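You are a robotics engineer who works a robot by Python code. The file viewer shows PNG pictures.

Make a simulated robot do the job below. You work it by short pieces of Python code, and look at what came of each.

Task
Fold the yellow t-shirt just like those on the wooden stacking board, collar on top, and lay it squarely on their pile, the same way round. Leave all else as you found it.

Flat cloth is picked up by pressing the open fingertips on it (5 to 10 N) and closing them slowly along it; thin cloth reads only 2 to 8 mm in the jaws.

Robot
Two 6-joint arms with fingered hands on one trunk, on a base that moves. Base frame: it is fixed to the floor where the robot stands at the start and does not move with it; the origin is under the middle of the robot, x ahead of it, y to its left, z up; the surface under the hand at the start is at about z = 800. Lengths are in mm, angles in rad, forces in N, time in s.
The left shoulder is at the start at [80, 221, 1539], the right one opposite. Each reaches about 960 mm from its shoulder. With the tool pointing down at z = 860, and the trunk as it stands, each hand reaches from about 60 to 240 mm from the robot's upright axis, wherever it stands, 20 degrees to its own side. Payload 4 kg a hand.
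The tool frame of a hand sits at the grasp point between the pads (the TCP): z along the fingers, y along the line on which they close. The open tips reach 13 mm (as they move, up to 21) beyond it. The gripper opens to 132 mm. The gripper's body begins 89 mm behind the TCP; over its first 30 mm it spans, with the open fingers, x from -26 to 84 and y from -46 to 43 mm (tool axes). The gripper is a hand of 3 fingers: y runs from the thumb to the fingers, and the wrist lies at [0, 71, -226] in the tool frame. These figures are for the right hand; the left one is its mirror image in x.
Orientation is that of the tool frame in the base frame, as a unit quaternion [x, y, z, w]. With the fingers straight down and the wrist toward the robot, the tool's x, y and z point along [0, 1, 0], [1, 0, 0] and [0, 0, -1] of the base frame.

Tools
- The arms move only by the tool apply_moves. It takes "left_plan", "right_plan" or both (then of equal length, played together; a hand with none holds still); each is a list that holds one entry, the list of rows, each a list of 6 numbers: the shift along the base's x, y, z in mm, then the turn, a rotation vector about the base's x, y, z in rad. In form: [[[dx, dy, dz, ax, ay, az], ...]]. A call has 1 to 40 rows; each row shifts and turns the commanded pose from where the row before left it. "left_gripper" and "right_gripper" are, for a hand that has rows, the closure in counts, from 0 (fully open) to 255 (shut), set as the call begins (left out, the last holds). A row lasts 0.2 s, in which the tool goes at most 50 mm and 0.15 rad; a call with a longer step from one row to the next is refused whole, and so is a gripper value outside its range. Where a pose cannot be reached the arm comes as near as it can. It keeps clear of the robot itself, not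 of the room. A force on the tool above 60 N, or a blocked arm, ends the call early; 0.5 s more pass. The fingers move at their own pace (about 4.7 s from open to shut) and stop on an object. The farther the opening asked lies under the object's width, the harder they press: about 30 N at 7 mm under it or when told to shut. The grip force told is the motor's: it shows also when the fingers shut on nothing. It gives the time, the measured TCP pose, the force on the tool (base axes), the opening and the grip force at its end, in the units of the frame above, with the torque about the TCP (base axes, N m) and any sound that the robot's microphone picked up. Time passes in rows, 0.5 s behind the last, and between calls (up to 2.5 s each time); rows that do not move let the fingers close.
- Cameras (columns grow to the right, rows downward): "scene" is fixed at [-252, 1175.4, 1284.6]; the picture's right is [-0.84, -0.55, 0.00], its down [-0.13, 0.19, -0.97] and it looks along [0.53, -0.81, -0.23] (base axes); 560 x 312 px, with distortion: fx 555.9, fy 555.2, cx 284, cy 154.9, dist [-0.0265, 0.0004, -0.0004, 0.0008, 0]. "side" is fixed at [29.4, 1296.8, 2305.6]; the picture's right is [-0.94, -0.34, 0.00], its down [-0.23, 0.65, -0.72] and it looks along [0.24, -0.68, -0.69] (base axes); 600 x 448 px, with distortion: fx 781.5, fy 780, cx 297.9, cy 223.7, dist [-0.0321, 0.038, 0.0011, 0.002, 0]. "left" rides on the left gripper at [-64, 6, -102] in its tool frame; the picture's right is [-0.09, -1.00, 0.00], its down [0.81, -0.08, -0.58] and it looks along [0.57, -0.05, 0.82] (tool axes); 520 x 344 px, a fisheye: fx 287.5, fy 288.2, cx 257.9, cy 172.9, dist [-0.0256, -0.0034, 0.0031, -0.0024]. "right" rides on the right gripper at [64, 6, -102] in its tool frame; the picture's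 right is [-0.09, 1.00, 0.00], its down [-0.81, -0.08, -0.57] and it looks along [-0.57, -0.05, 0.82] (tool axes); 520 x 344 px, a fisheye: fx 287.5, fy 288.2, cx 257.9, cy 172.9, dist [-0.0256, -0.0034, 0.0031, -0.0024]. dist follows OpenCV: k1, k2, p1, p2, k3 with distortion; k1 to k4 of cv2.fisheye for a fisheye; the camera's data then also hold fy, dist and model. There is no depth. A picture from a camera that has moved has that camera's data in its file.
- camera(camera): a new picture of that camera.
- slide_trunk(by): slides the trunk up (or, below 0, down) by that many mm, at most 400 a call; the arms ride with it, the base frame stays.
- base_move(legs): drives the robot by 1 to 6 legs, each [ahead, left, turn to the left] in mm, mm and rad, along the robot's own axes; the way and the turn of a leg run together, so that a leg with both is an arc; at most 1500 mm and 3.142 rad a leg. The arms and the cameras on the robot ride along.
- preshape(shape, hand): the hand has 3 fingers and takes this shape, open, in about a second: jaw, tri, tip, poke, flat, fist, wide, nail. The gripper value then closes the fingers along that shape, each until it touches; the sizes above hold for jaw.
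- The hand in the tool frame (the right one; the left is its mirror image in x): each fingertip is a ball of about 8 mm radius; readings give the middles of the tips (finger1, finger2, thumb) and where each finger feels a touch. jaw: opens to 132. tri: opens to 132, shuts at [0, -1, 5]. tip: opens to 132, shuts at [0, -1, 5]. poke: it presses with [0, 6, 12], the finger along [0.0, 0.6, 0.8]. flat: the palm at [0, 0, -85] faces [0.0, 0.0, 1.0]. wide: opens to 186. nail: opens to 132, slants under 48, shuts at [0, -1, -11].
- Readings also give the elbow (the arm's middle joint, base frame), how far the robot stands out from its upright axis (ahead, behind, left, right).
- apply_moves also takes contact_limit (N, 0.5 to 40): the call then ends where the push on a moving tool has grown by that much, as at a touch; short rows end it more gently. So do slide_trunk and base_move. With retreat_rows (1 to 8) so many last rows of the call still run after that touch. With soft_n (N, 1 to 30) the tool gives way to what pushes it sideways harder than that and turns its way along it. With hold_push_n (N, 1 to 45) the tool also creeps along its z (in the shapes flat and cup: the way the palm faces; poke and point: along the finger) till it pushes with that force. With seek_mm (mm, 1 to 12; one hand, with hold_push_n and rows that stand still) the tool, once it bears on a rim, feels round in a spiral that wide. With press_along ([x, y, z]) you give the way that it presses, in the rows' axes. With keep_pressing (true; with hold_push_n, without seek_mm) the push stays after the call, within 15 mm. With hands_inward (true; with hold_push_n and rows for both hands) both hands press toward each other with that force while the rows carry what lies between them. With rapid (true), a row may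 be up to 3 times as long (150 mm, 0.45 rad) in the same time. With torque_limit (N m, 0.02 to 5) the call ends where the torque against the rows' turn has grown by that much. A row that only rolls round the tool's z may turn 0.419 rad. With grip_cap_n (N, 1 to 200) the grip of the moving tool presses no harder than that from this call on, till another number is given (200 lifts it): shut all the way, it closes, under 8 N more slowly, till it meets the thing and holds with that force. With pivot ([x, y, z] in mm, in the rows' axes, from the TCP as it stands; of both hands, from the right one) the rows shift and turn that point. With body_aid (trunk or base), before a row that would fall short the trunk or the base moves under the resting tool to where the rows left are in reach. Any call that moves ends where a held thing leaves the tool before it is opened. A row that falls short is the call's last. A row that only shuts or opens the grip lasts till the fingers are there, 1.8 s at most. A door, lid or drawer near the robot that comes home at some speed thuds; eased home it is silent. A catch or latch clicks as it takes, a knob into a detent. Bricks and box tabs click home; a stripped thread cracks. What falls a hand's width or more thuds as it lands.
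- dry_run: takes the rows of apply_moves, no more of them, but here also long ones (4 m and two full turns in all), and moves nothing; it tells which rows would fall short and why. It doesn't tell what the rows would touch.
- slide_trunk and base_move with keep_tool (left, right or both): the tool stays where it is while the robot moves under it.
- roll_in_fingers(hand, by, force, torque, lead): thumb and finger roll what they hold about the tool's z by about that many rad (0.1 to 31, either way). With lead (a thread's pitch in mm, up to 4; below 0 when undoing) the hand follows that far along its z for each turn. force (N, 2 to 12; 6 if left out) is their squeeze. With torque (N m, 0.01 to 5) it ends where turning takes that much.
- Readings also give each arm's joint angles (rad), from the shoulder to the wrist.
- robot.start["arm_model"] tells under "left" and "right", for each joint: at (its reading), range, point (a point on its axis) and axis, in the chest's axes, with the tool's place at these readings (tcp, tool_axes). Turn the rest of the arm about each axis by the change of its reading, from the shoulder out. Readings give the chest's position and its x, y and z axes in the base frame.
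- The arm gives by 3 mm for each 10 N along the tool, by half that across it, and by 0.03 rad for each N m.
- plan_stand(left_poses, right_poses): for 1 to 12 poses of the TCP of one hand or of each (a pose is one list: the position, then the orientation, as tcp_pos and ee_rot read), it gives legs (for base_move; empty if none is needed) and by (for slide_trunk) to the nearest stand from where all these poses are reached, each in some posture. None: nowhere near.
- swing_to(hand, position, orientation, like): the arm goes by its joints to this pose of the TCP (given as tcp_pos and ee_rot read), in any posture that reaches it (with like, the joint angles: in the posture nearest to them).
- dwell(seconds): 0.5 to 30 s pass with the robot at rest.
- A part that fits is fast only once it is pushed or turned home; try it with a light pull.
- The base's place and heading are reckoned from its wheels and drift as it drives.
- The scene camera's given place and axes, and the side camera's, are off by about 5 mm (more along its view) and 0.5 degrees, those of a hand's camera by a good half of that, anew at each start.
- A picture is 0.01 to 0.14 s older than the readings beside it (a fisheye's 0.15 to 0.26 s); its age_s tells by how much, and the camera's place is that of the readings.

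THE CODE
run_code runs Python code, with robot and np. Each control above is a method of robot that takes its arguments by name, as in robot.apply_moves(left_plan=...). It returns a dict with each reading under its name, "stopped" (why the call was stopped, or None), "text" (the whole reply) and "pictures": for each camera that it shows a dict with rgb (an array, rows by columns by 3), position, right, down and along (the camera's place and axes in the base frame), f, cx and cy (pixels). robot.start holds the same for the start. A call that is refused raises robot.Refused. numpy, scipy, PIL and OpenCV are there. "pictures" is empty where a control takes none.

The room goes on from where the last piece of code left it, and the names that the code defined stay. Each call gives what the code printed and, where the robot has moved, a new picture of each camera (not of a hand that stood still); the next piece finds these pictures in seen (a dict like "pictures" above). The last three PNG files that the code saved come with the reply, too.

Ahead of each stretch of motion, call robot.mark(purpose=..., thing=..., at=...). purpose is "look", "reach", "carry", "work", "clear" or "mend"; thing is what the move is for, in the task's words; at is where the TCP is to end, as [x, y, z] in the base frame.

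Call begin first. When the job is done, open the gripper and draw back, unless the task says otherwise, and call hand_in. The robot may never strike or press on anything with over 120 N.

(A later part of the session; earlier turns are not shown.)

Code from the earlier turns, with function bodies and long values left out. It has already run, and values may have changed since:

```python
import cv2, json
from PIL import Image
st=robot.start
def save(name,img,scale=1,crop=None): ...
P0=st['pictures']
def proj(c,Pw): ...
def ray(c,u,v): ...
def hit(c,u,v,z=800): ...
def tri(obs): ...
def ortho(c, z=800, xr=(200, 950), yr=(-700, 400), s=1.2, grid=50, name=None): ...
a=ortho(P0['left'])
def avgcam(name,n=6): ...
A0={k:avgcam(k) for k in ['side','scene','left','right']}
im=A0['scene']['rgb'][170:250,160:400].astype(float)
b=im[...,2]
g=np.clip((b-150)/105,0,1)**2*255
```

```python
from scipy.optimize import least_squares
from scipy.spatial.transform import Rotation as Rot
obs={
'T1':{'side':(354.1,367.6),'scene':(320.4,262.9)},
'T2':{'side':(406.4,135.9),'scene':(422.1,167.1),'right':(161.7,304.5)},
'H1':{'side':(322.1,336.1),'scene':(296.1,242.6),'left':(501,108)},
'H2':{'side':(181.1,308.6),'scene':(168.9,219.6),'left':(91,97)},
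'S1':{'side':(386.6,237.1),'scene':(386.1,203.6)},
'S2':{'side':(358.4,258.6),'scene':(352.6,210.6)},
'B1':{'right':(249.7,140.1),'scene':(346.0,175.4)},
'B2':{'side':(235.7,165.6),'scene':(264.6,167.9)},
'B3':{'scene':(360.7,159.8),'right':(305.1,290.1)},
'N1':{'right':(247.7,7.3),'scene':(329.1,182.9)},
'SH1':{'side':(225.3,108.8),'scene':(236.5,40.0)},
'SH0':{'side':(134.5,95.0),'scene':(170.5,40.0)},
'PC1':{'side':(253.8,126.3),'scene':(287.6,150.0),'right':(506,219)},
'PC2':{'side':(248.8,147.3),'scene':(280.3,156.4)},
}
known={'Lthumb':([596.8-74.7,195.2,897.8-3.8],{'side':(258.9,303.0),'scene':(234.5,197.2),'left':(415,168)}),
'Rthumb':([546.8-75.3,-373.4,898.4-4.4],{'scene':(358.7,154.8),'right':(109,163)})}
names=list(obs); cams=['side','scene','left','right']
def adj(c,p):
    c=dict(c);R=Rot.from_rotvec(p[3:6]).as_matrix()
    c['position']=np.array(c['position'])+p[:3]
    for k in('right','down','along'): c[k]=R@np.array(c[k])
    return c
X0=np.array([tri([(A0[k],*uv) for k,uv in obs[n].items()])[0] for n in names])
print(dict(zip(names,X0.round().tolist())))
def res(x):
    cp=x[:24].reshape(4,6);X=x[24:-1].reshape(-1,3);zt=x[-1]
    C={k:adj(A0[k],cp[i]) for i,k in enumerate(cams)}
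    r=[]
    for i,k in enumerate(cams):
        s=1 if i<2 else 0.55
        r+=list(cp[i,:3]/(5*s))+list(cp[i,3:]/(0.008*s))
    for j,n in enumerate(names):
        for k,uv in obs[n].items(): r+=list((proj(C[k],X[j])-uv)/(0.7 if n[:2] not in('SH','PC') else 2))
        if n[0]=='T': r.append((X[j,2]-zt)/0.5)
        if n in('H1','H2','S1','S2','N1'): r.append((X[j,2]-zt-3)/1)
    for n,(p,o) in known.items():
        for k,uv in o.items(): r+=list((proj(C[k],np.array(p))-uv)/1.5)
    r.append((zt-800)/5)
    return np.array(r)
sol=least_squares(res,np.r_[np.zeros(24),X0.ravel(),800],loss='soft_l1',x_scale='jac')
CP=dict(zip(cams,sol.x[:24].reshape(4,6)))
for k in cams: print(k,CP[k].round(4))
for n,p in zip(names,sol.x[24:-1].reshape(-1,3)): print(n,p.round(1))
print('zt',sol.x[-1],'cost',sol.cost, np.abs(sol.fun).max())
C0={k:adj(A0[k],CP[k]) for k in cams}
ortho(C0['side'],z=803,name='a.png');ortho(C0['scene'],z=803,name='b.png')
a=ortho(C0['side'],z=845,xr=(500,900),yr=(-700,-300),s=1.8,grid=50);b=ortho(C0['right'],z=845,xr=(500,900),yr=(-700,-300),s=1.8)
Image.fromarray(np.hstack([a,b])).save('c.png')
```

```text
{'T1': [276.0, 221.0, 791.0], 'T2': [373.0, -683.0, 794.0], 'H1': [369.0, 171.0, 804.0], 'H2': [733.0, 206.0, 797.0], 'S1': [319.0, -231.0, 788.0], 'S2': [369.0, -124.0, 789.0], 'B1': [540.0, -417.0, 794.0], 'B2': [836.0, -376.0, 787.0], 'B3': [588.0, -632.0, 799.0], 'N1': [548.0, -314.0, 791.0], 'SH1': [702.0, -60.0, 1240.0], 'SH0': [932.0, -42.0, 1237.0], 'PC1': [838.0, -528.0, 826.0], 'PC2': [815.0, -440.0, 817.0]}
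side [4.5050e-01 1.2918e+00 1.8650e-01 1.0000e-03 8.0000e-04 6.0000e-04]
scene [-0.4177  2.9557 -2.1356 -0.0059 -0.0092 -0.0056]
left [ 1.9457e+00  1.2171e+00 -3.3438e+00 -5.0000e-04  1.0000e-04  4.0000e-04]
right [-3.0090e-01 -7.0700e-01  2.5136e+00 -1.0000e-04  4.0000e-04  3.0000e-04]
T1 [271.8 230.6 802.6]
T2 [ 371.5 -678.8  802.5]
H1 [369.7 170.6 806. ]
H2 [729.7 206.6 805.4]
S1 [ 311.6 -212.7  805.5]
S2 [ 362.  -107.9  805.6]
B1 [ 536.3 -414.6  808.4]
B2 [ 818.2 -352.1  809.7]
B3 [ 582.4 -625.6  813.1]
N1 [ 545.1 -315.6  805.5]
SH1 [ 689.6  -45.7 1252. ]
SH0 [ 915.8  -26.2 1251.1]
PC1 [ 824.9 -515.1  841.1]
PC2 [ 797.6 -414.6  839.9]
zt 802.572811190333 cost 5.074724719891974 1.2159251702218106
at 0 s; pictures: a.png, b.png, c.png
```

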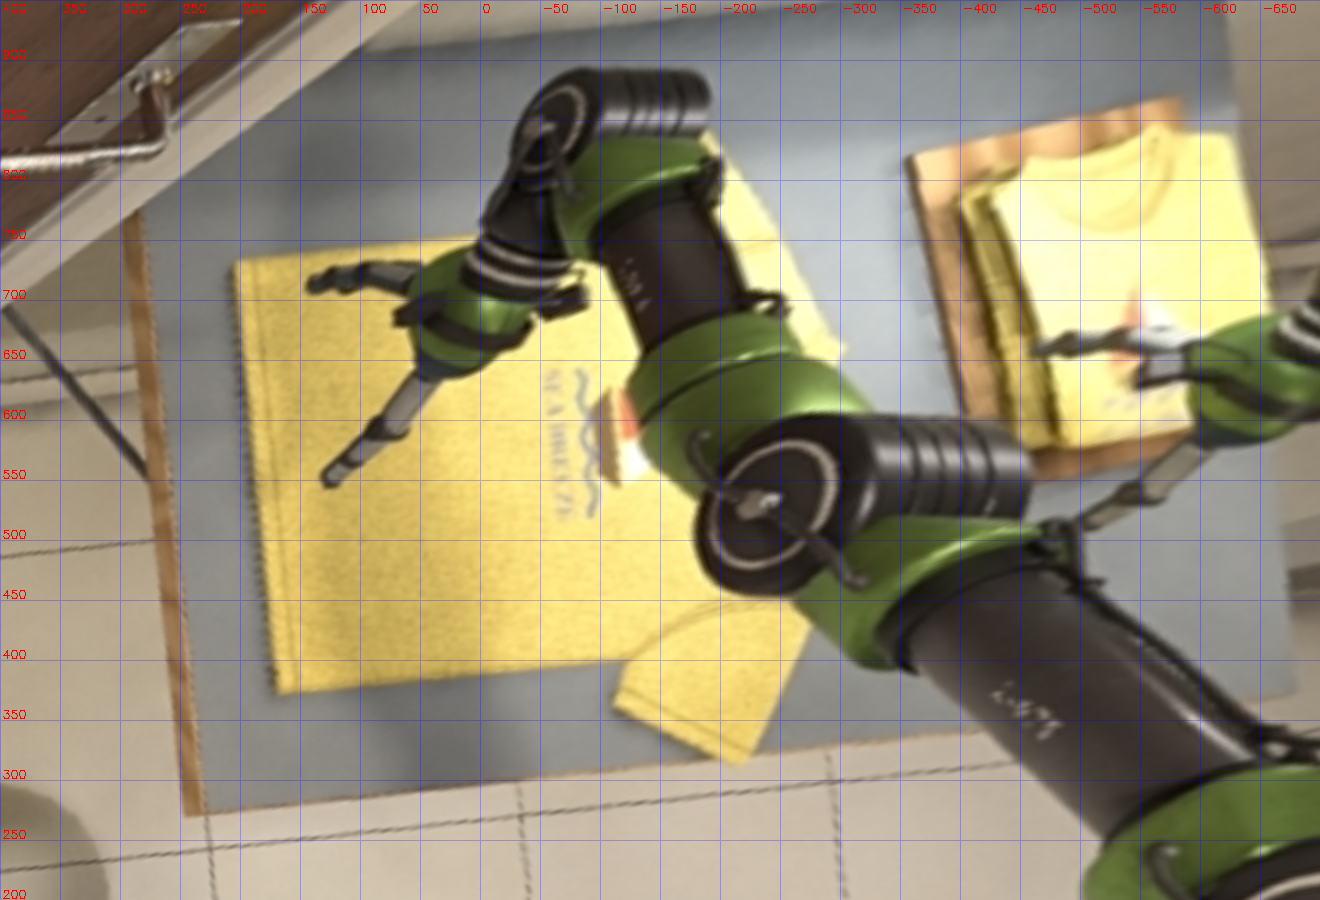

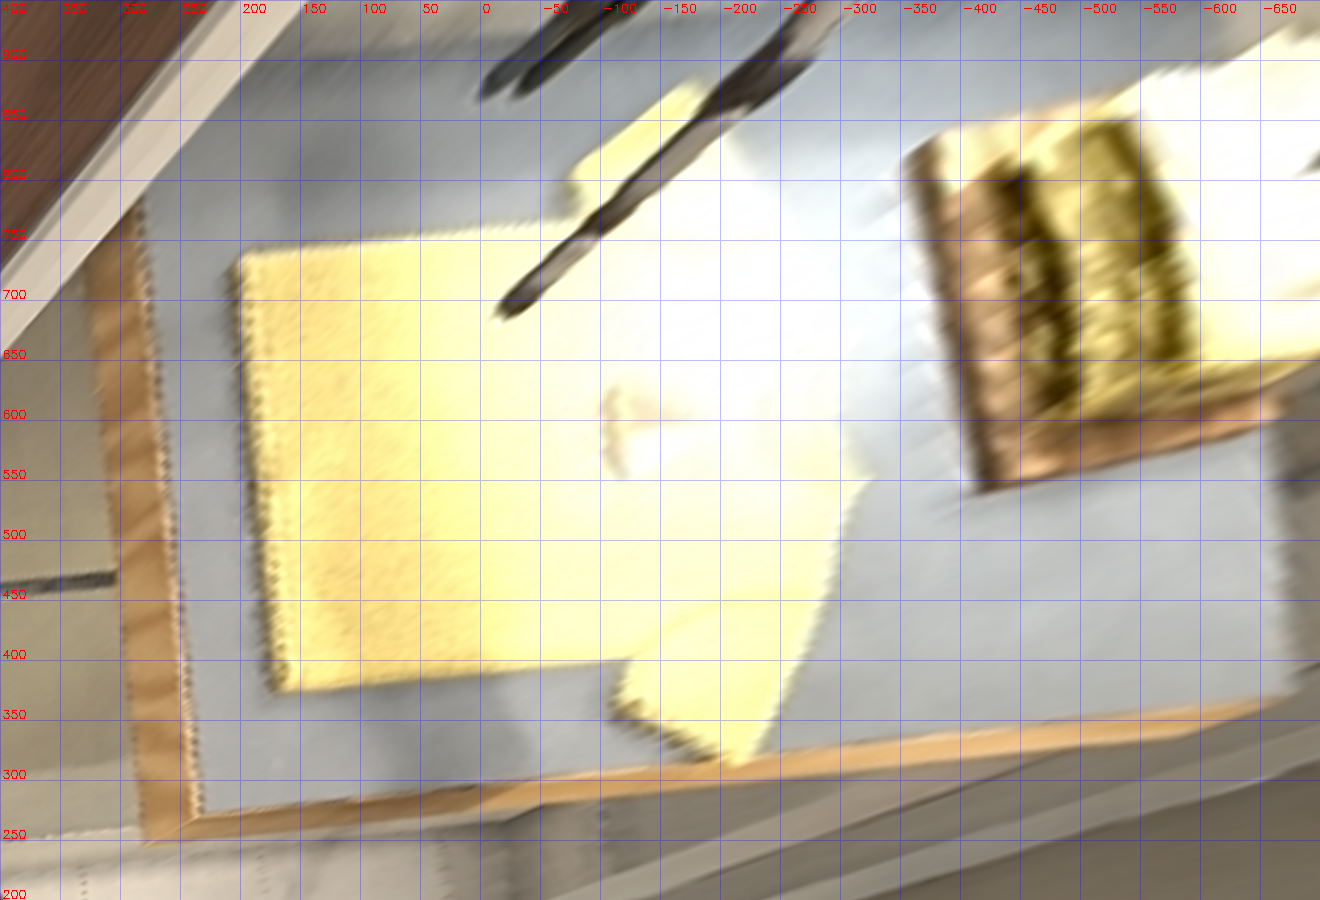

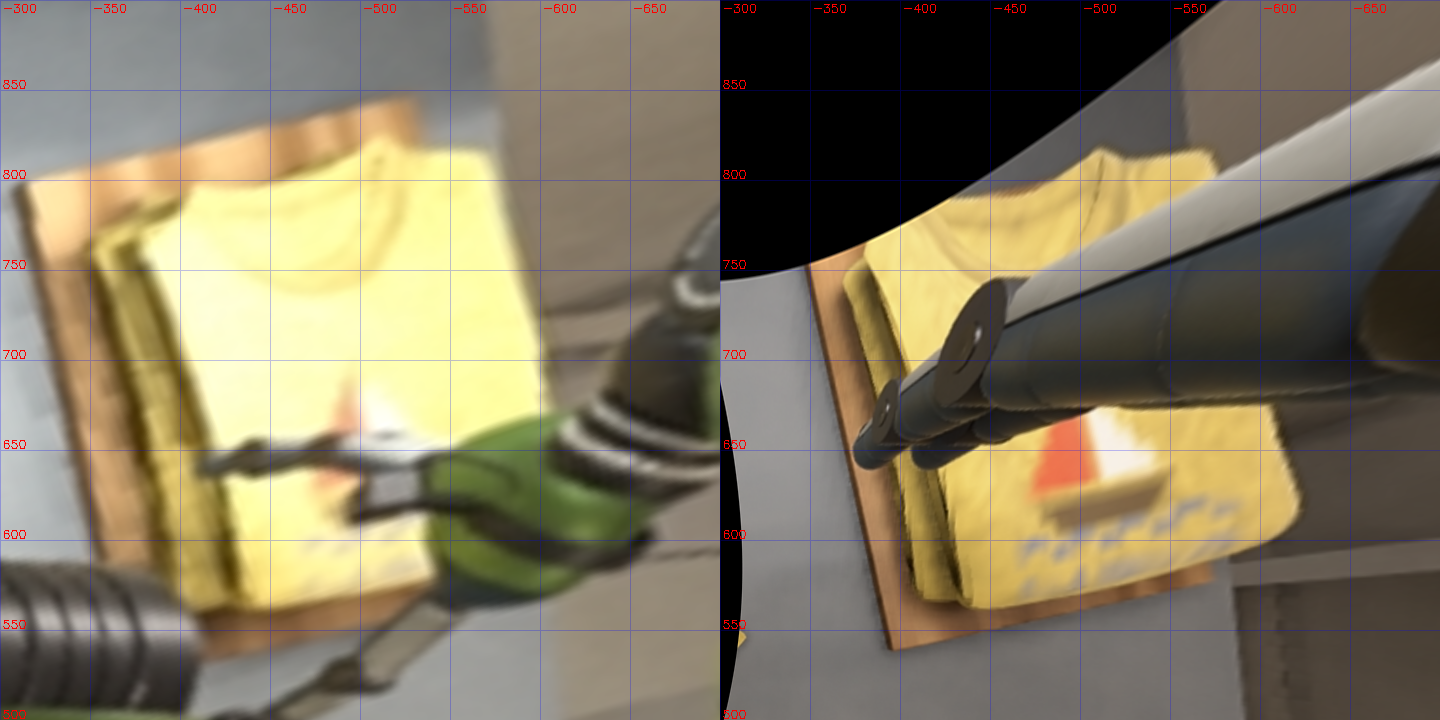

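```python
def orthoF(c,O,ang,z,ar,br,s=2.5,grid=20,name=None,lab=True):
    # frame: a axis (picture up) at angle ang, b axis (picture left) = a turned 90 deg left
    ea=np.array([np.cos(ang),np.sin(ang),0]);eb=np.array([-np.sin(ang),np.cos(ang),0])
    H=int((ar[1]-ar[0])*s);W=int((br[1]-br[0])*s)
    a=ar[1]-np.arange(H)/s;b=br[1]-np.arange(W)/s
    G=np.array([O[0],O[1],z])+a[:,None,None]*ea+b[None,:,None]*eb
    uv=proj(c,G).astype(np.float32)
    im=cv2.remap(c['rgb'],uv[...,0],uv[...,1],cv2.INTER_CUBIC)
    if grid:
        ov=im.copy()
        As=range(int(np.ceil(ar[0]/grid))*grid,ar[1]+1,grid);Bs=range(int(np.ceil(br[0]/grid))*grid,br[1]+1,grid)
        for x in As: r=int(round((ar[1]-x)*s)); cv2.line(ov,(0,r),(W,r),(0,0,255),1)
        for y in Bs: q=int(round((br[1]-y)*s)); cv2.line(ov,(q,0),(q,H),(0,0,255),1)
        im=cv2.addWeighted(im,0.8,ov,0.2,0)
        for x in As: r=int(round((ar[1]-x)*s)); cv2.putText(im,str(x),(2,r-2),0,0.38,(255,0,0),1)
        for y in Bs: q=int(round((br[1]-y)*s)); cv2.putText(im,str(y),(q+2,12),0,0.38,(255,0,0),1)
    if name: Image.fromarray(im).save(name)
    return im
PA=np.radians(12.7)
ims=[orthoF(C0[k],(690,-500),PA,841,(-170,170),(-150,150),s=2.3) for k in('side','right')]
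Image.fromarray(np.hstack(ims)).save('a.png')
ims=[orthoF(C0[k],(690,-500),PA,841,(-170,170),(-150,150),s=2.3) for k in('scene',)]+[orthoF(C0['right'],(690,-500),PA,809,(-170,170),(-150,150),s=2.3)]
Image.fromarray(np.hstack(ims)).save('b.png')
# floor things
for nm,k,uv in [('base front-left','side',(430,368)),('box','scene',(300,306)),('box r','right',(30,140)),('mug table leg','scene',(407,277)),('mug table leg side','side',(372,125))]:
    print(nm,hit(C0[k],*uv,z=0).round(),hit(C0[k],*uv,z=250).round())
print(tri([(C0['side'],364,20),(C0['scene'],402.3,130)]))
AM=st['arm_model']
def fk(side,q,chest):
    m=AM[side];R=np.eye(3);t=np.zeros(3);pts=[]
    for i in range(7):
        p=np.array(m['point'][i]);pts.append(R@p+t)
        if i==2: continue
        a=np.array(m['axis'][i]);a=a/np.linalg.norm(a)
        Ri=Rot.from_rotvec(a*(q[i]-m['at'][i])).as_matrix()
        t=R@(p-Ri@p)+t;R=R@Ri
    tcp=R@np.array(m['tcp'])+t;Rt=R@np.array(m['tool_axes']).T
    cp,cR=chest
    return cp+cR@tcp,cR@Rt,cp+np.array(pts)@cR.T
def chest_of(r): return np.array(r['chest position']),np.array(r['chest axes']).T
for s_ in('left','right'):
    p,R,pts=fk(s_,st[s_+'_joint angles'],chest_of(st));print(p.round(1),R.round(3).tolist(),pts.round().tolist())
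```

```text
base front-left [ 144. -429.    0.] [ 132. -241.  250.]
box [ 990. -873.    0.] [ 747. -473.  250.]
box r [-654. -699.    0.] [-353. -602.  250.]
mug table leg [  676. -1442.     0.] [ 495. -931.  250.]
mug table leg side [  735. -1762.     0.] [  659. -1430.   250.]
(array([  703.16553187, -1346.31008114,   799.21963381]), [array([ 0.3, -0.1]), array([-0.3,  0.1])])
[594.3 195.  900.1] [[0.0, 1.0, 0.004], [1.0, -0.0, -0.001], [-0.001, 0.004, -1.0]] [[80.0, 221.0, 1643.0], [80.0, 221.0, 1539.0], [156.0, 217.0, 1457.0], [362.0, 209.0, 1289.0], [449.0, 205.0, 1213.0], [664.0, 195.0, 1126.0], [619.0, 195.0, 1072.0]]
[ 544.2 -373.2  900.9] [[0.001, 1.0, 0.004], [1.0, -0.001, -0.001], [-0.001, 0.004, -1.0]] [[80.0, -221.0, 1643.0], [80.0, -221.0, 1539.0], [137.0, -237.0, 1444.0], [302.0, -284.0, 1242.0], [396.0, -311.0, 1180.0], [614.0, -373.0, 1127.0], [569.0, -373.0, 1073.0]]
at 0 s; pictures: a.png, b.png
```

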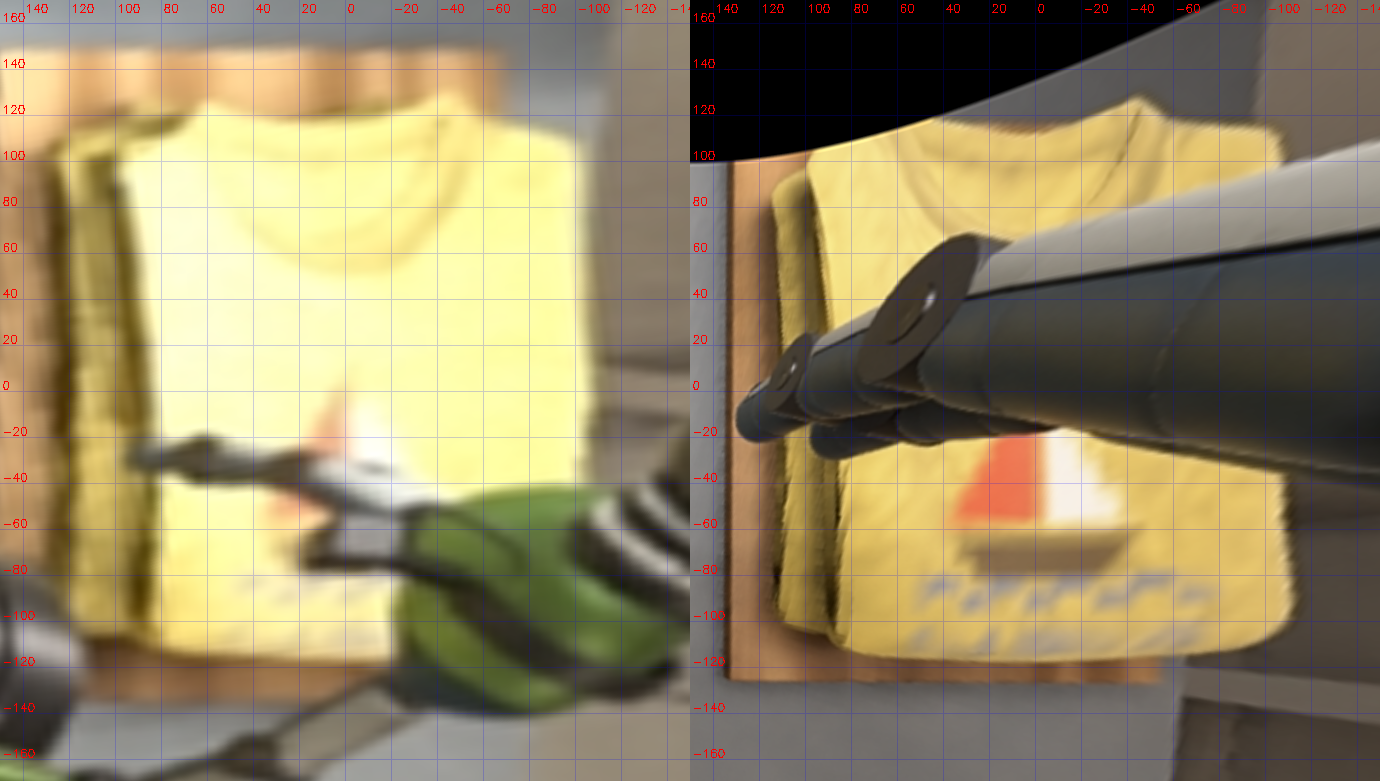

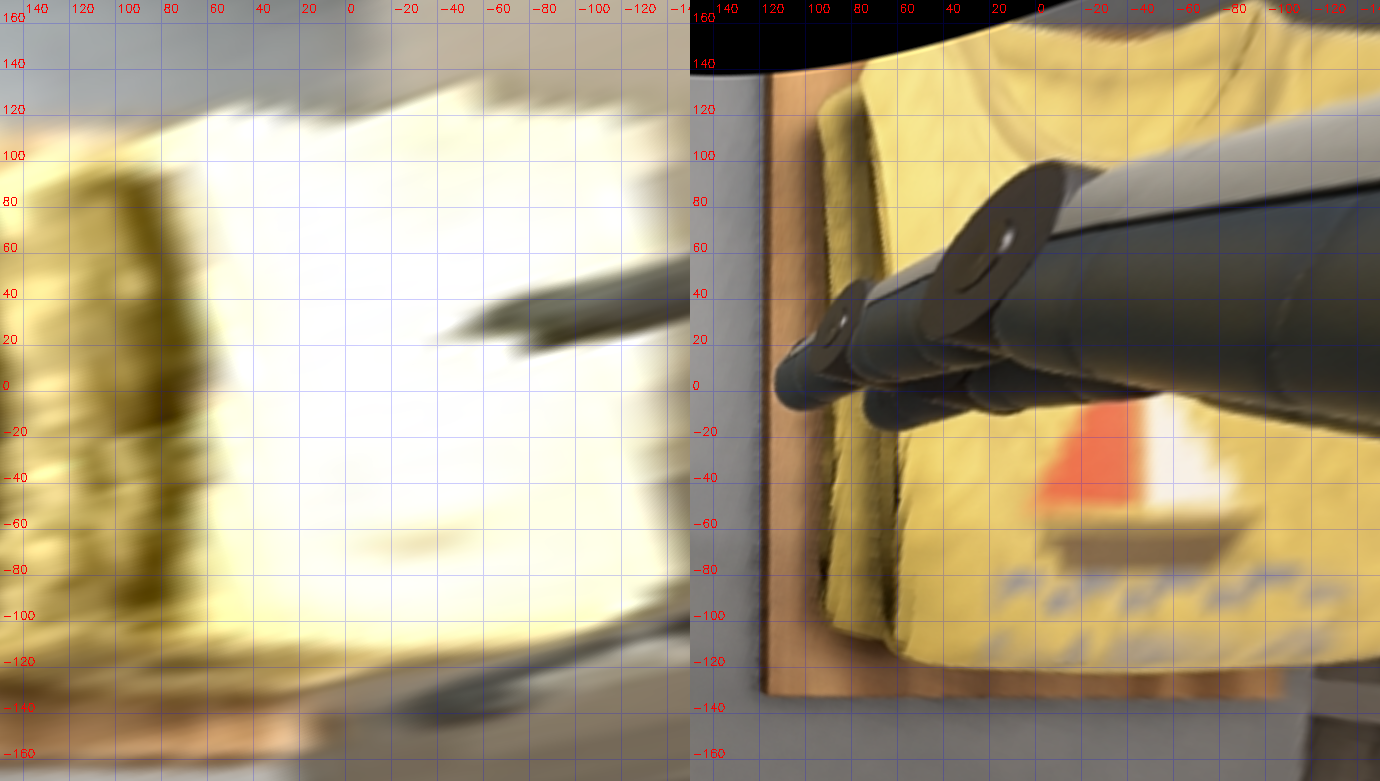

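```python
JI=[0,1,3,4,5,6]
def ik(side,p,R,q0,chest,lim=True):
    rg=np.array(AM[side]['range'])[JI]
    def f(x):
        q=np.zeros(7);q[JI]=x
        a,Ra,_=fk(side,q,chest)
        return np.r_[a-p,200*Rot.from_matrix(Ra@R.T).as_rotvec()]
    x0=np.array(q0,float)[JI]
    if lim: s=least_squares(f,np.clip(x0,rg[:,0]+1e-4,rg[:,1]-1e-4),bounds=(rg[:,0],rg[:,1]),xtol=1e-6,ftol=1e-6)
    else: s=least_squares(f,x0,xtol=1e-6,ftol=1e-6)
    q=np.zeros(7);q[JI]=s.x
    return q,np.linalg.norm(s.fun)
R0=np.array([[0,1,0],[1,0,0],[0,0,-1.]])
def ori(yaw,pitch=0,roll=0):
    # yaw of tool y (thumb->fingers) from base x; pitch>0: fingers point toward tool y's heading; roll>0: fingers point to its left
    return (Rot.from_euler('z',yaw)*Rot.from_euler('x',roll)*Rot.from_euler('y',-pitch)).as_matrix()@R0
SA=np.radians(5.7)
O=np.array([549.7,188.6,0]);eu=np.array([np.sin(SA),-np.cos(SA),0]);ev=np.array([np.cos(SA),np.sin(SA),0]);ez=np.array([0,0,1.])
def S(u,v,z): return O+u*eu+v*ev+z*ez
ch=chest_of(st)
for side,u in(('left',25),('right',455)):
    for v,z,pt in[(-99,815,0),(-99,850,0),(-130,950,15),(-130,950,30),(-240,1200,45),(-240,1200,60),(-240,1200,75),(-240,1200,90),(-50,1010,20),(-50,1010,40),(130,820,0)]:
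        q,e=ik(side,S(u,v,z),ori(SA,np.radians(pt)),st[side+'_joint angles'],ch,lim=False)
        print(side,v,z,pt,q.round(2),round(e,1),fk(side,q,ch)[2][[3,5]].round().tolist())
ims=[orthoF(C0[k],O,SA,804,(-300,300),(-540,40),s=1.3,grid=50) for k in('side','scene')]
Image.fromarray(np.hstack(ims)).save('a.png')
```

```text
left -99 815 0 [-0.13  0.27  0.    0.97  0.16 -1.92  0.23] 0.0 [[216.0, 203.0, 1188.0], [524.0, 161.0, 1041.0]]
left -99 850 0 [-0.13  0.23  0.    1.14  0.17 -2.04  0.26] 0.0 [[200.0, 205.0, 1182.0], [524.0, 161.0, 1076.0]]
left -130 950 15 [-0.19 -0.06  0.    1.81  0.15 -2.16  0.35] 0.0 [[96.0, 218.0, 1163.0], [433.0, 152.0, 1186.0]]
left -130 950 30 [-0.25 -0.21  0.    1.94  0.06 -1.89  0.37] 0.0 [[39.0, 232.0, 1165.0], [371.0, 146.0, 1181.0]]
left -240 1200 45 [-0.64 -0.36  0.    2.79 -3.23 -3.92 -2.47] 0.0 [[2.0, 279.0, 1175.0], [204.0, 129.0, 1410.0]]
left -240 1200 60 [-0.92 -0.6   0.    2.78 -0.32 -1.98  0.86] 0.0 [[-29.0, 363.0, 1208.0], [154.0, 124.0, 1374.0]]
left -240 1200 75 [-1.24 -0.74  0.    2.69 -0.6  -1.75  1.17] 0.0 [[7.0, 434.0, 1238.0], [115.0, 120.0, 1327.0]]
left -240 1200 90 [-1.49 -0.79  0.    2.54 -0.88 -1.69  1.45] 0.0 [[60.0, 460.0, 1249.0], [89.0, 117.0, 1271.0]]
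left -50 1010 20 [-0.15  0.11  0.    1.79  0.11 -2.24  0.3 ] 0.0 [[160.0, 209.0, 1171.0], [492.0, 158.0, 1246.0]]
left -50 1010 40 [-0.21 -0.1   0.    1.97  0.   -1.87  0.31] 0.0 [[82.0, 221.0, 1163.0], [412.0, 150.0, 1228.0]]
left 130 820 0 [-0.06  0.8   0.    0.21  0.1  -1.43  0.12] 78.8 [[375.0, 204.0, 1305.0], [644.0, 188.0, 1092.0]]
right -99 815 0 [ 0.09  0.44  0.    0.71 -0.13 -1.84 -0.18] 0.0 [[272.0, -239.0, 1215.0], [567.0, -267.0, 1041.0]]
right -99 850 0 [ 0.09  0.36  0.    0.94 -0.14 -1.99 -0.21] 0.0 [[248.0, -237.0, 1203.0], [567.0, -267.0, 1076.0]]
right -130 950 15 [ 0.14  0.05  0.    1.69 -0.12 -2.16 -0.28] 0.0 [[135.0, -229.0, 1167.0], [475.0, -276.0, 1186.0]]
right -130 950 30 [ 0.18 -0.11  0.    1.85 -0.05 -1.9  -0.29] 0.0 [[76.0, -220.0, 1163.0], [414.0, -282.0, 1181.0]]
right -240 1200 45 [ 0.44 -0.26  0.    2.72  0.06 -2.39 -0.49] 0.0 [[26.0, -195.0, 1167.0], [247.0, -299.0, 1409.0]]
right -240 1200 60 [ 0.62 -0.51  0.    2.74  0.25 -1.96 -0.59] 0.0 [[-42.0, -134.0, 1193.0], [197.0, -304.0, 1374.0]]
right -240 1200 75 [ 0.84 -0.7   0.    2.67  0.48 -1.58 -0.84] 0.0 [[-62.0, -61.0, 1229.0], [157.0, -308.0, 1327.0]]
right -240 1200 90 [ 1.05 -0.79  0.    2.54  0.79 -1.37 -1.16] 0.0 [[-40.0, -13.0, 1249.0], [132.0, -310.0, 1271.0]]
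right -50 1010 20 [ 0.11  0.22  0.    1.65 -0.09 -2.21 -0.25] 0.0 [[198.0, -234.0, 1182.0], [534.0, -270.0, 1246.0]]
right -50 1010 40 [ 0.15  0.01  0.    1.86 -0.   -1.87 -0.25] 0.0 [[120.0, -227.0, 1165.0], [455.0, -278.0, 1228.0]]
right 130 820 0 [ 0.04  0.82  0.    0.21 -0.09 -1.38 -0.1 ] 103.1 [[380.0, -231.0, 1311.0], [653.0, -241.0, 1102.0]]
at 0 s; pictures: a.png
```

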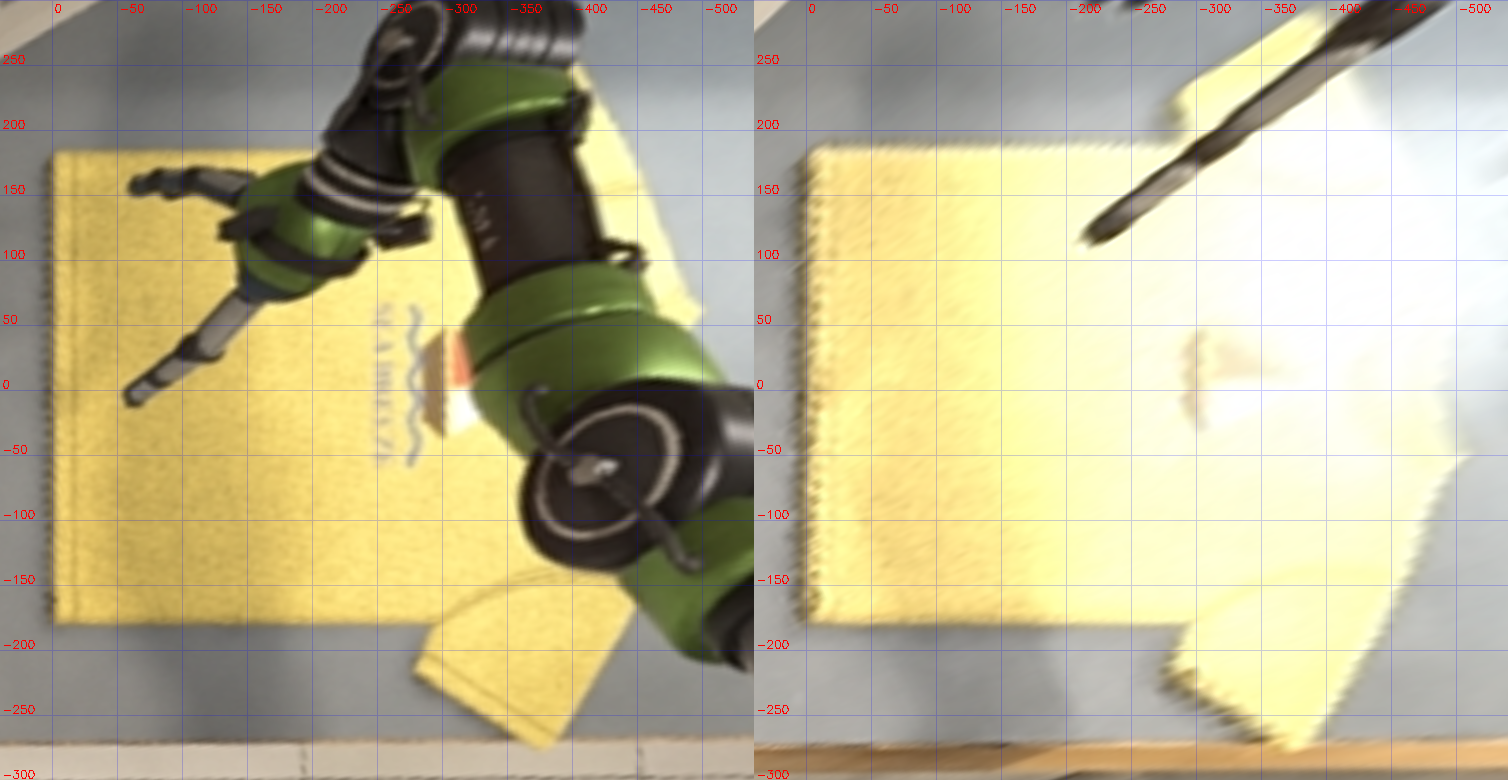

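```python
def mkchest(bx,by,th,dz):
    Rz=Rot.from_euler('z',th).as_matrix()
    return np.array([bx,by,0])+Rz@np.array([6.2,0,1539.3+dz]),Rz
def caps(side,q,chest):
    p,R,pts=fk(side,q,chest)
    # spheres: (centre, radius)
    L=[]
    for t in np.linspace(0,1,7): L.append((pts[1]*(1-t)+pts[3]*t,62))
    for t in np.linspace(0,1,9): L.append((pts[3]*(1-t)+pts[5]*t,55 if t<0.4 else 45))
    L.append((pts[5],62));L.append((pts[6],50))
    sx=1 if side=='right' else -1
    for c,r in [((0,25,-145),48),((0,0,-108),50),((sx*64,6,-108),26),((0,22,-60),26),((0,-22,-60),24),((0,12,-28),22),((0,-12,-28),18),((0,0,0),20)]:
        L.append((p+R@np.array(c,float),r))
    return np.array([c for c,r in L]),np.array([r for c,r in L])
def boxd(P,lo,hi):
    d=np.maximum(np.maximum(np.array(lo)-P,P-np.array(hi)),0);return np.linalg.norm(d,axis=-1)
def uvz(P):
    P=np.asarray(P,float);d=P-O
    return np.stack([d@eu,d@ev,P[...,2]],-1)
def clear(side,q,chest):
    C,r=caps(side,q,chest);U=uvz(C)
    sh=(boxd(U,(240,114,1228),(1300,350,1600))-r).min()
    br=(boxd(U,(245,160,1205),(290,350,1232))-r).min()
    wall=(340-U[:,1]-r).min()
    return min(sh,br,wall)
def margin(side,q):
    rg=np.array(AM[side]['range'])[JI];x=q[JI]
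    m=np.minimum(x-rg[:,0],rg[:,1]-x);m[2]=min(x[2]-0.3,rg[2,1]-x[2]);return m.min(),int(m.argmin())
print(uvz([689.6,-45.7,1252]),uvz([915.8,-26.2,1251]))
print('shelf under',tri([(C0['side'],224.5,114.0),(C0['scene'],236.5,46.5)]))
path=[(102,860,0),(102,815,0),(85,900,22),(80,980,45),(100,1080,70),(145,1178,92),(60,1095,80),(-60,975,65),(-170,880,55),(-240,835,50)]
for bx in(60,100,140):
  for dz in(-50,-120,-200,-280):
    ch=mkchest(bx,0,0,dz);out=[]
    for side,u in(('left',25),('right',440)):
        q=np.array(st[side+'_joint angles']);ms=[];cl=[];es=[]
        for v,z,pt in path:
            q,e=ik(side,S(u,v,z),ori(SA,np.radians(pt)),q,ch);ms.append(margin(side,q));cl.append(clear(side,q,ch));es.append(e)
        i=int(np.argmin([m[0] for m in ms]))
        out.append((side,round(ms[i][0],2),ms[i][1],i,round(min(cl)),int(np.argmin(cl)),round(max(es),1)))
    print(bx,dz,out)
```

```text
[ 247.03635303  115.93765687 1252.        ] [ 250.09889681  342.95596192 1251.        ]
shelf under (array([ 693.85767753,  -48.87722438, 1234.14840913]), [array([-0.4,  0.2]), array([ 0.4, -0.1])])
60 -50 [('left', np.float64(-0.09), 2, 1, 105, 0, np.float64(10.8)), ('right', np.float64(-0.09), 2, 0, 16, 5, np.float64(32.5))]
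60 -120 [('left', np.float64(-0.01), 2, 0, 63, 0, np.float64(32.8)), ('right', np.float64(-0.09), 2, 1, 16, 5, np.float64(25.5))]
60 -200 [('left', np.float64(-0.27), 2, 3, -60, 4, np.float64(306.7)), ('right', np.float64(-0.27), 2, 3, -62, 4, np.float64(301.5))]
60 -280 [('left', np.float64(-0.27), 2, 2, -62, 5, np.float64(336.3)), ('right', np.float64(-0.27), 2, 3, -62, 4, np.float64(334.4))]
100 -50 [('left', np.float64(0.0), 4, 0, 92, 0, np.float64(17.2)), ('right', np.float64(-0.09), 2, 1, 16, 5, np.float64(10.8))]
100 -120 [('left', np.float64(-0.27), 2, 3, 15, 3, np.float64(282.2)), ('right', np.float64(-0.02), 2, 0, 16, 5, np.float64(33.5))]
100 -200 [('left', np.float64(-0.27), 2, 2, -62, 4, np.float64(317.9)), ('right', np.float64(-0.27), 2, 3, -62, 4, np.float64(315.8))]
100 -280 [('left', np.float64(-0.27), 2, 0, -62, 4, np.float64(353.9)), ('right', np.float64(-0.27), 2, 2, -62, 4, np.float64(346.3))]
140 -50 [('left', np.float64(0.0), 0, 9, 105, 1, np.float64(38.6)), ('right', np.float64(0.0), 4, 0, 16, 5, np.float64(18.1))]
140 -120 [('left', np.float64(-0.27), 2, 2, -7, 3, np.float64(295.0)), ('right', np.float64(-0.27), 2, 2, -42, 3, np.float64(288.4))]
140 -200 [('left', np.float64(-0.27), 2, 2, -40, 4, np.float64(333.0)), ('right', np.float64(-0.27), 2, 2, -62, 4, np.float64(326.5))]
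140 -280 [('left', np.float64(-0.27), 2, 0, -62, 5, np.float64(368.0)), ('right', np.float64(-0.27), 2, 2, -62, 4, np.float64(365.1))]
at 0 s; pictures: none, as the robot has not moved
```

```python
print('column top front-left',tri([(C0['side'],535,263),(C0['scene'],512,100)]))
for uv in [(512,110),(505,200),(497,305)]:
    d=ray(C0['scene'],*uv);o=C0['scene']['position']
    print([ (o+d*(y-o[1])/d[1]).round().tolist() for y in(70,0,-70)])
for uv in [(535,270),(505,360),(478,440)]:
    d=ray(C0['side'],*uv);o=C0['side']['position']
    print([ (o+d*(y-o[1])/d[1]).round().tolist() for y in(70,0,-70)])
path=[(102,850,6),(102,815,0),(85,900,22),(80,980,45),(100,1080,70),(145,1178,92),(60,1095,70),(-60,975,50),(-170,880,33),(-240,835,25)]
for vb in(-400,-420,-440,-460):
  for dz in(0,-25,-50):
    b=S(232,vb,0);ch=mkchest(b[0],b[1],SA,dz);out=[]
    for side,u in(('left',25),('right',440)):
        q=np.array(st[side+'_joint angles']);ms=[];cl=[];es=[]
        for v,z,pt in path:
            q,e=ik(side,S(u,v,z),ori(SA,np.radians(pt)),q,ch);ms.append(margin(side,q));cl.append(clear(side,q,ch));es.append(e)
            if vb==-420 and dz==-25: print(side,v,z,pt,q.round(2),round(e,1))
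        i=int(np.argmin([m[0] for m in ms]))
        out.append((side,float(round(ms[i][0],2)),ms[i][1],i,round(min(cl)),int(np.argmin(cl)),float(round(max(es),1))))
    print(vb,dz,b.round(),out)
```

```text
column top front-left (array([ -55.82531357,  109.20159453, 1153.51057852]), [array([-0.4,  0.1]), array([ 0.4, -0.1])])
[[-49.0, 70.0, 1130.0], [-37.0, 0.0, 1120.0], [-24.0, -70.0, 1110.0]]
[[-51.0, 70.0, 952.0], [-38.0, 0.0, 931.0], [-26.0, -70.0, 910.0]]
[[-54.0, 70.0, 726.0], [-42.0, 0.0, 691.0], [-29.0, -70.0, 656.0]]
[[-63.0, 70.0, 1096.0], [-69.0, 0.0, 1027.0], [-74.0, -70.0, 958.0]]
[[-59.0, 70.0, 777.0], [-64.0, 0.0, 690.0], [-69.0, -70.0, 603.0]]
[[-52.0, 70.0, 412.0], [-57.0, 0.0, 304.0], [-62.0, -70.0, 196.0]]
-400 0 [175. -82.   0.] [('left', 0.05, 4, 0, 105, 1, 0.0), ('right', 0.05, 4, 0, 16, 5, 0.0)]
-400 -25 [175. -82.   0.] [('left', 0.0, 4, 0, 105, 1, 7.0), ('right', 0.0, 4, 0, 16, 5, 6.9)]
-400 -50 [175. -82.   0.] [('left', 0.0, 4, 0, 105, 1, 24.3), ('right', 0.0, 4, 0, 16, 5, 24.2)]
-420 0 [155. -84.   0.] [('left', 0.09, 4, 0, 105, 1, 0.0), ('right', 0.09, 4, 0, 16, 5, 0.0)]
left 102 850 6 [-0.03  0.32  0.    1.09  0.02 -2.01  0.03] 0.9
left 102 815 0 [-0.03  0.48  0.    0.72  0.02 -1.9   0.03] 0.0
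left 85 900 22 [-0.04  0.06  0.    1.6   0.01 -1.97  0.04] 0.0
left 80 980 45 [-0.05 -0.19  0.    2.01 -0.   -1.74  0.05] 0.0
left 100 1080 70 [-0.06 -0.33  0.    2.23 -0.03 -1.38  0.06] 0.0
left 145 1178 92 [-0.06 -0.3   0.    2.26 -0.05 -1.06  0.06] 0.0
left 60 1095 70 [-0.07 -0.44  0.    2.35 -0.04 -1.39  0.07] 0.0
left -60 975 50 [-0.1  -0.64  0.    2.27 -0.02 -1.46  0.1 ] 0.0
left -170 880 33 [-0.14 -0.73  0.    2.11  0.02 -1.5   0.14] 0.0
left -240 835 25 [-0.21 -0.79  0.    2.01  0.06 -1.48  0.2 ] 0.0
right 102 850 6 [-0.03  0.32  0.    1.09  0.02 -2.01  0.03] 0.7
right 102 815 0 [-0.02  0.48  0.    0.72  0.02 -1.9   0.02] 0.0
right 85 900 22 [-0.03  0.06  0.    1.6   0.01 -1.97  0.03] 0.0
right 80 980 45 [-0.04 -0.19  0.    2.01 -0.   -1.74  0.04] 0.0
right 100 1080 70 [-0.05 -0.33  0.    2.23 -0.02 -1.38  0.05] 0.0
right 145 1178 92 [-0.05 -0.3   0.    2.26 -0.04 -1.06  0.05] 0.0
right 60 1095 70 [-0.06 -0.44  0.    2.35 -0.03 -1.39  0.06] 0.0
right -60 975 50 [-0.08 -0.64  0.    2.27 -0.01 -1.46  0.08] 0.0
right -170 880 33 [-0.12 -0.73  0.    2.11  0.02 -1.5   0.12] 0.0
right -240 835 25 [-0.18 -0.79  0.    2.    0.05 -1.48  0.17] 0.0
-420 -25 [155. -84.   0.] [('left', 0.0, 4, 0, 105, 1, 0.9), ('right', 0.0, 4, 0, 16, 5, 0.7)]
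-420 -50 [155. -84.   0.] [('left', 0.0, 4, 0, 105, 1, 19.4), ('right', 0.0, 4, 0, 16, 5, 19.3)]
-440 0 [135. -86.   0.] [('left', -0.09, 2, 1, 113, 1, 5.8), ('right', -0.09, 2, 1, 16, 5, 5.8)]
-440 -25 [135. -86.   0.] [('left', 0.03, 4, 0, 105, 1, 0.0), ('right', 0.03, 4, 0, 16, 5, 0.0)]
-440 -50 [135. -86.   0.] [('left', 0.0, 4, 0, 105, 1, 12.7), ('right', 0.0, 4, 0, 16, 5, 12.5)]
-460 0 [115. -88.   0.] [('left', -0.09, 2, 1, 126, 1, 15.9), ('right', -0.09, 2, 1, 16, 5, 15.9)]
-460 -25 [115. -88.   0.] [('left', -0.09, 2, 1, 111, 1, 4.4), ('right', -0.09, 2, 1, 16, 5, 4.5)]
-460 -50 [115. -88.   0.] [('left', 0.0, 4, 2, 105, 1, 3.9), ('right', 0.0, 4, 0, 16, 5, 3.8)]
at 0 s; pictures: none, as the robot has not moved
```

```python
from scipy.interpolate import PchipInterpolator, CubicSpline
last=st
def pose(side,r=None):
    r=r or last
    return np.array(r[side+'_tcp_pos'],float),Rot.from_quat(r[side+'_ee_rot']).as_matrix()
def rows_from(side,poses,start=None):
    p,R=start or pose(side);rows=[]
    for pn,Rn in poses:
        rows.append([float(x) for x in np.r_[pn-p,Rot.from_matrix(Rn@R.T).as_rotvec()]]);p,R=pn,Rn
    return rows
def ease(n,a=0.25):
    t=(np.arange(n)+0.5)/n
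    v=np.minimum(1,np.minimum(t,1-t)/a) if a>0 else np.ones(n)
    return np.cumsum(v)/v.sum()
def line(side,p1,R1,n,a=0.25,start=None):
    p,R=start or pose(side);w=Rot.from_matrix(R1@R.T).as_rotvec()
    return [(p+(np.array(p1)-p)*s,Rot.from_rotvec(w*s).as_matrix()@R) for s in ease(n,a)]
def brief(r):
    print('t',r['clock'],'stopped',r['stopped'],'base',r['robot x, y, heading'],'trunk',r['trunk travel left (down, up)'])
    for s in('left','right'):
        p,R=pose(s,r)
        print(' ',s,p.round(1),'uvz',uvz(p).round(1),'z',R[:,2].round(2),'y',R[:,1].round(2),'F',r[s+'_force'],'w',r[s+'_grip_width'],'gf',r[s+'_gripper_force'],'q',r[s+'_joint angles'])
    known={'clock','trunk travel left (down, up)','robot x, y, heading','stands out','chest position','chest axes'}
    for l in r['text'].split('\n'):
        k=l.split(':')[0]
        if not(k in known or k.startswith('left_') or k.startswith('right_')) or 'touch' in l: print('  |',l)
def go(L=None,Rr=None,lg=None,rg=None,show=True,**kw):
    global last
    a=dict(kw)
    if L is not None:
        a['left_plan']=[L if not isinstance(L[0],tuple) else rows_from('left',L)]
        if lg is not None:a['left_gripper']=int(lg)
    if Rr is not None:
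        a['right_plan']=[Rr if not isinstance(Rr[0],tuple) else rows_from('right',Rr)]
        if rg is not None:a['right_gripper']=int(rg)
    last=robot.apply_moves(**a)
    if show: brief(last)
    return last
def check(side,poses,chest=None,q=None,step=1):
    chest=chest or chest_of(last);q=np.array(last[side+'_joint angles']) if q is None else q
    ms=[];cl=[];es=[];Q=[]
    for p,R in poses[::step]:
        q,e=ik(side,p,R,q,chest);ms.append(margin(side,q));cl.append(clear(side,q,chest));es.append(e);Q.append(q)
    i=int(np.argmin([m[0] for m in ms]))
    print(side,'margin %.2f j%d row%d'%(ms[i][0],ms[i][1],i),'clear %.0f row%d'%(min(cl),np.argmin(cl)),'err %.1f row%d'%(max(es),np.argmax(es)))
    return np.array(Q)
def cnt(w): return int(round(255*(1-w/132)))
Bt=S(232,-415,0)
Rb=Rot.from_euler('z',-SA).as_matrix()
PL=line('left',Rb@(S(25,102,868)-Bt),ori(0,np.radians(10)),14)
PR=line('right',Rb@(S(440,102,868)-Bt),ori(0,np.radians(10)),14)
check('left',PL);check('right',PR)
print(PL[-1][0],PR[-1][0],Bt)
print(robot.dry_run(left_plan=[rows_from('left',PL)],right_plan=[rows_from('right',PR)])['text'])
```

```text
left margin 0.03 j2 row0 clear 161 row0 err 0.0 row5
right margin 0.00 j4 row3 clear 85 row0 err 2.6 row5
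[517. 207. 868.] [ 517. -208.  868.] [159.79412041 -83.47058837   0.        ]
right hand would fall short: row 4 (row 4: joint 5 at its end (1 is at the shoulder); short by 9.0 mm and 0.0 rad; another posture of the arm reaches the last pose; with body_aid the robot looks for a place from which the rows are in reach)
left fingertips at the last pose, as now bent (base frame): [[589.0, 196.0, 878.0], [589.0, 220.0, 878.0], [442.0, 208.0, 853.0]]
right fingertips at the last pose, as now bent (base frame): [[589.0, -196.0, 877.0], [589.0, -220.0, 877.0], [443.0, -208.0, 852.0]]
at 0 s; pictures: scene, side
```

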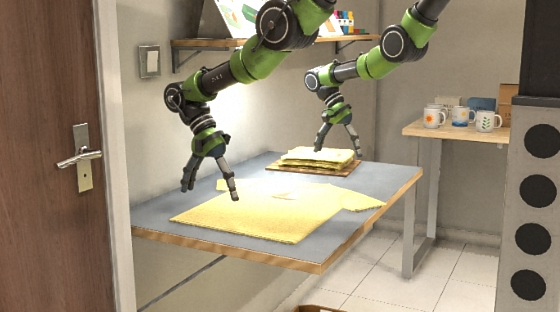

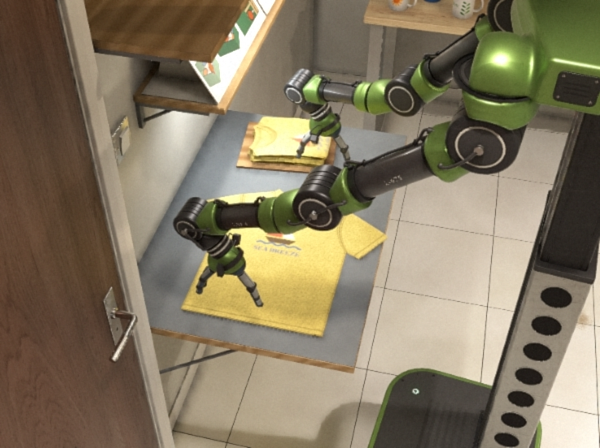

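```python
def line2(side,p1,R1,n,nr,a=0.25):
    A=line(side,p1,R1,n,a);B=line(side,p1,R1,nr,0.1)
    return [(A[i][0],B[min(i,nr-1)][1]) for i in range(n)]
PL=line2('left',[517,207,868],ori(0,np.radians(11)),13,8)
PR=line2('right',[517,-208,868],ori(0,np.radians(11)),13,6)
print(robot.dry_run(left_plan=[rows_from('left',PL)],right_plan=[rows_from('right',PR)])['text'][:300])
robot.mark(purpose='reach',thing='yellow t-shirt, far fold line at hem and shoulder',at=[float(x) for x in S(440,102,816)])
r=go(PL,PR,cnt(52),cnt(52))
print(r['left_fingertips'],r['right_fingertips'])
A1={k:avgcam(k,3) for k in ['side','left','right']}
last=robot.base_move(legs=[[157,-89,0.0985]]);brief(last)
print(last['left_fingertips'],last['right_fingertips'])
A2={k:avgcam(k,4) for k in cams}
```

```text
every row is in reach
left fingertips at the last pose, as now bent (base frame): [[588.0, 196.0, 879.0], [588.0, 220.0, 879.0], [441.0, 208.0, 851.0]]
right fingertips at the last pose, as now bent (base frame): [[589.0, -196.0, 879.0], [589.0, -220.0, 879.0], [442.0, -208.0, 851.0]]
t 3.9 stopped None base [-0.9, -0.7, 0.001] trunk [-792.0, 48.0]
  left [513.9 207.5 870. ] uvz [-22.4 -33.7 870. ] z [ 0.19 -0.   -0.98] y [0.98 0.   0.19] F [0.6, -0.7, -0.3] w 51.4 gf 0.0 q [-0.028, 0.229, 0.0, 1.23, 0.017, -1.96, 0.03]
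  right [ 514.8 -207.7  869. ] uvz [390.9 -74.1 869. ] z [ 0.19  0.   -0.98] y [ 0.98 -0.    0.19] F [-1.1, 0.1, 0.7] w 50.6 gf 0.1 q [-0.026, 0.234, 0.0, 1.218, 0.017, -1.958, 0.028]
  | left joints allow a turn about the tool's z of: [2.967, -2.967]
  | right joints allow a turn about the tool's z of: [2.967, -2.967]
[[-11.1, 32.8, 4.9], [11.7, 32.5, 4.8], [0.9, -35.0, 3.6]] [[11.7, 32.3, 5.3], [-11.8, 32.5, 5.1], [0.1, -34.9, 3.3]]
t 6.0 stopped None base [156.9, -77.6, 0.099] trunk [-792.0, 48.0]
  left [649.6 179.6 868.9] uvz [ 18.9  98.5 868.9] z [ 0.19  0.02 -0.98] y [0.98 0.1  0.19] F [-0.3, -0.2, 0.1] w 51.4 gf 0.1 q [-0.028, 0.23, 0.0, 1.225, 0.017, -1.958, 0.03]
  right [ 692.2 -233.9  868.7] uvz [434.6  99.8 868.7] z [ 0.19  0.02 -0.98] y [0.98 0.1  0.19] F [-0.5, 0.1, 0.8] w 50.6 gf 0.0 q [-0.028, 0.236, 0.0, 1.216, 0.014, -1.958, 0.031]
[[-11.1, 32.8, 4.9], [11.7, 32.5, 4.8], [0.9, -35.0, 3.6]] [[11.7, 32.3, 5.3], [-11.8, 32.5, 5.1], [0.1, -34.9, 3.3]]
at 6 s; pictures: scene, right, left, side
```

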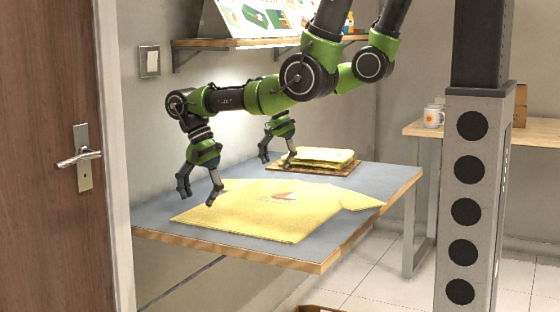

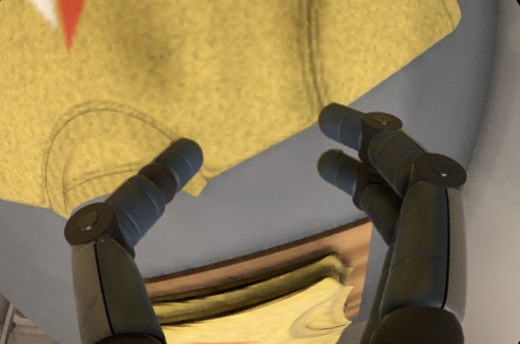

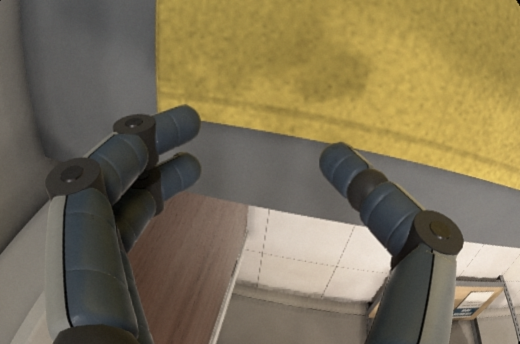

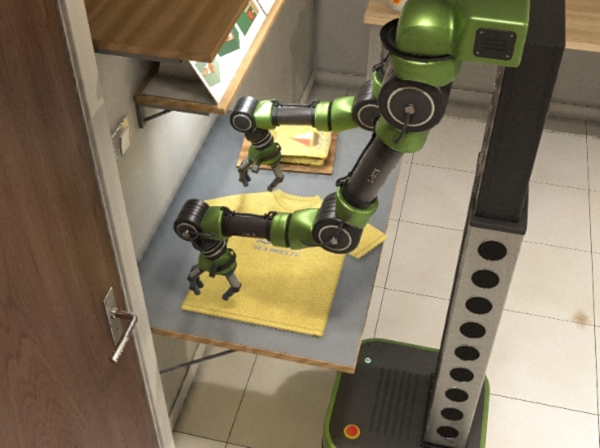

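```python
def cal(k,c): return adj(c,CP[k]) if k in('side','scene') else c
def sv(c,z=804,vr=(-300,340),ur=(-60,560),s=1.2,grid=50,name=None):
    return orthoF(c,O,SA,z,vr,(-ur[1],-ur[0]),s=s,grid=grid,name=name)
a=sv(A2['left'],vr=(-40,260),ur=(-80,160),s=2.6,grid=20);b=sv(A2['right'],vr=(-40,260),ur=(300,540),s=2.6,grid=20)
Image.fromarray(np.hstack([a,b])).save('a.png')
a=sv(A1['left'],vr=(-280,200),ur=(-80,160),s=2,grid=20);b=sv(A1['right'],vr=(-280,200),ur=(260,540),s=2,grid=20)
Image.fromarray(np.hstack([a,b])).save('b.png')
a=sv(cal('side',A1['side']));b=sv(cal('side',A2['side']))
Image.fromarray(np.hstack([a,b])).save('c.png')
```

```text
at 6 s; pictures: a.png, b.png, c.png
```

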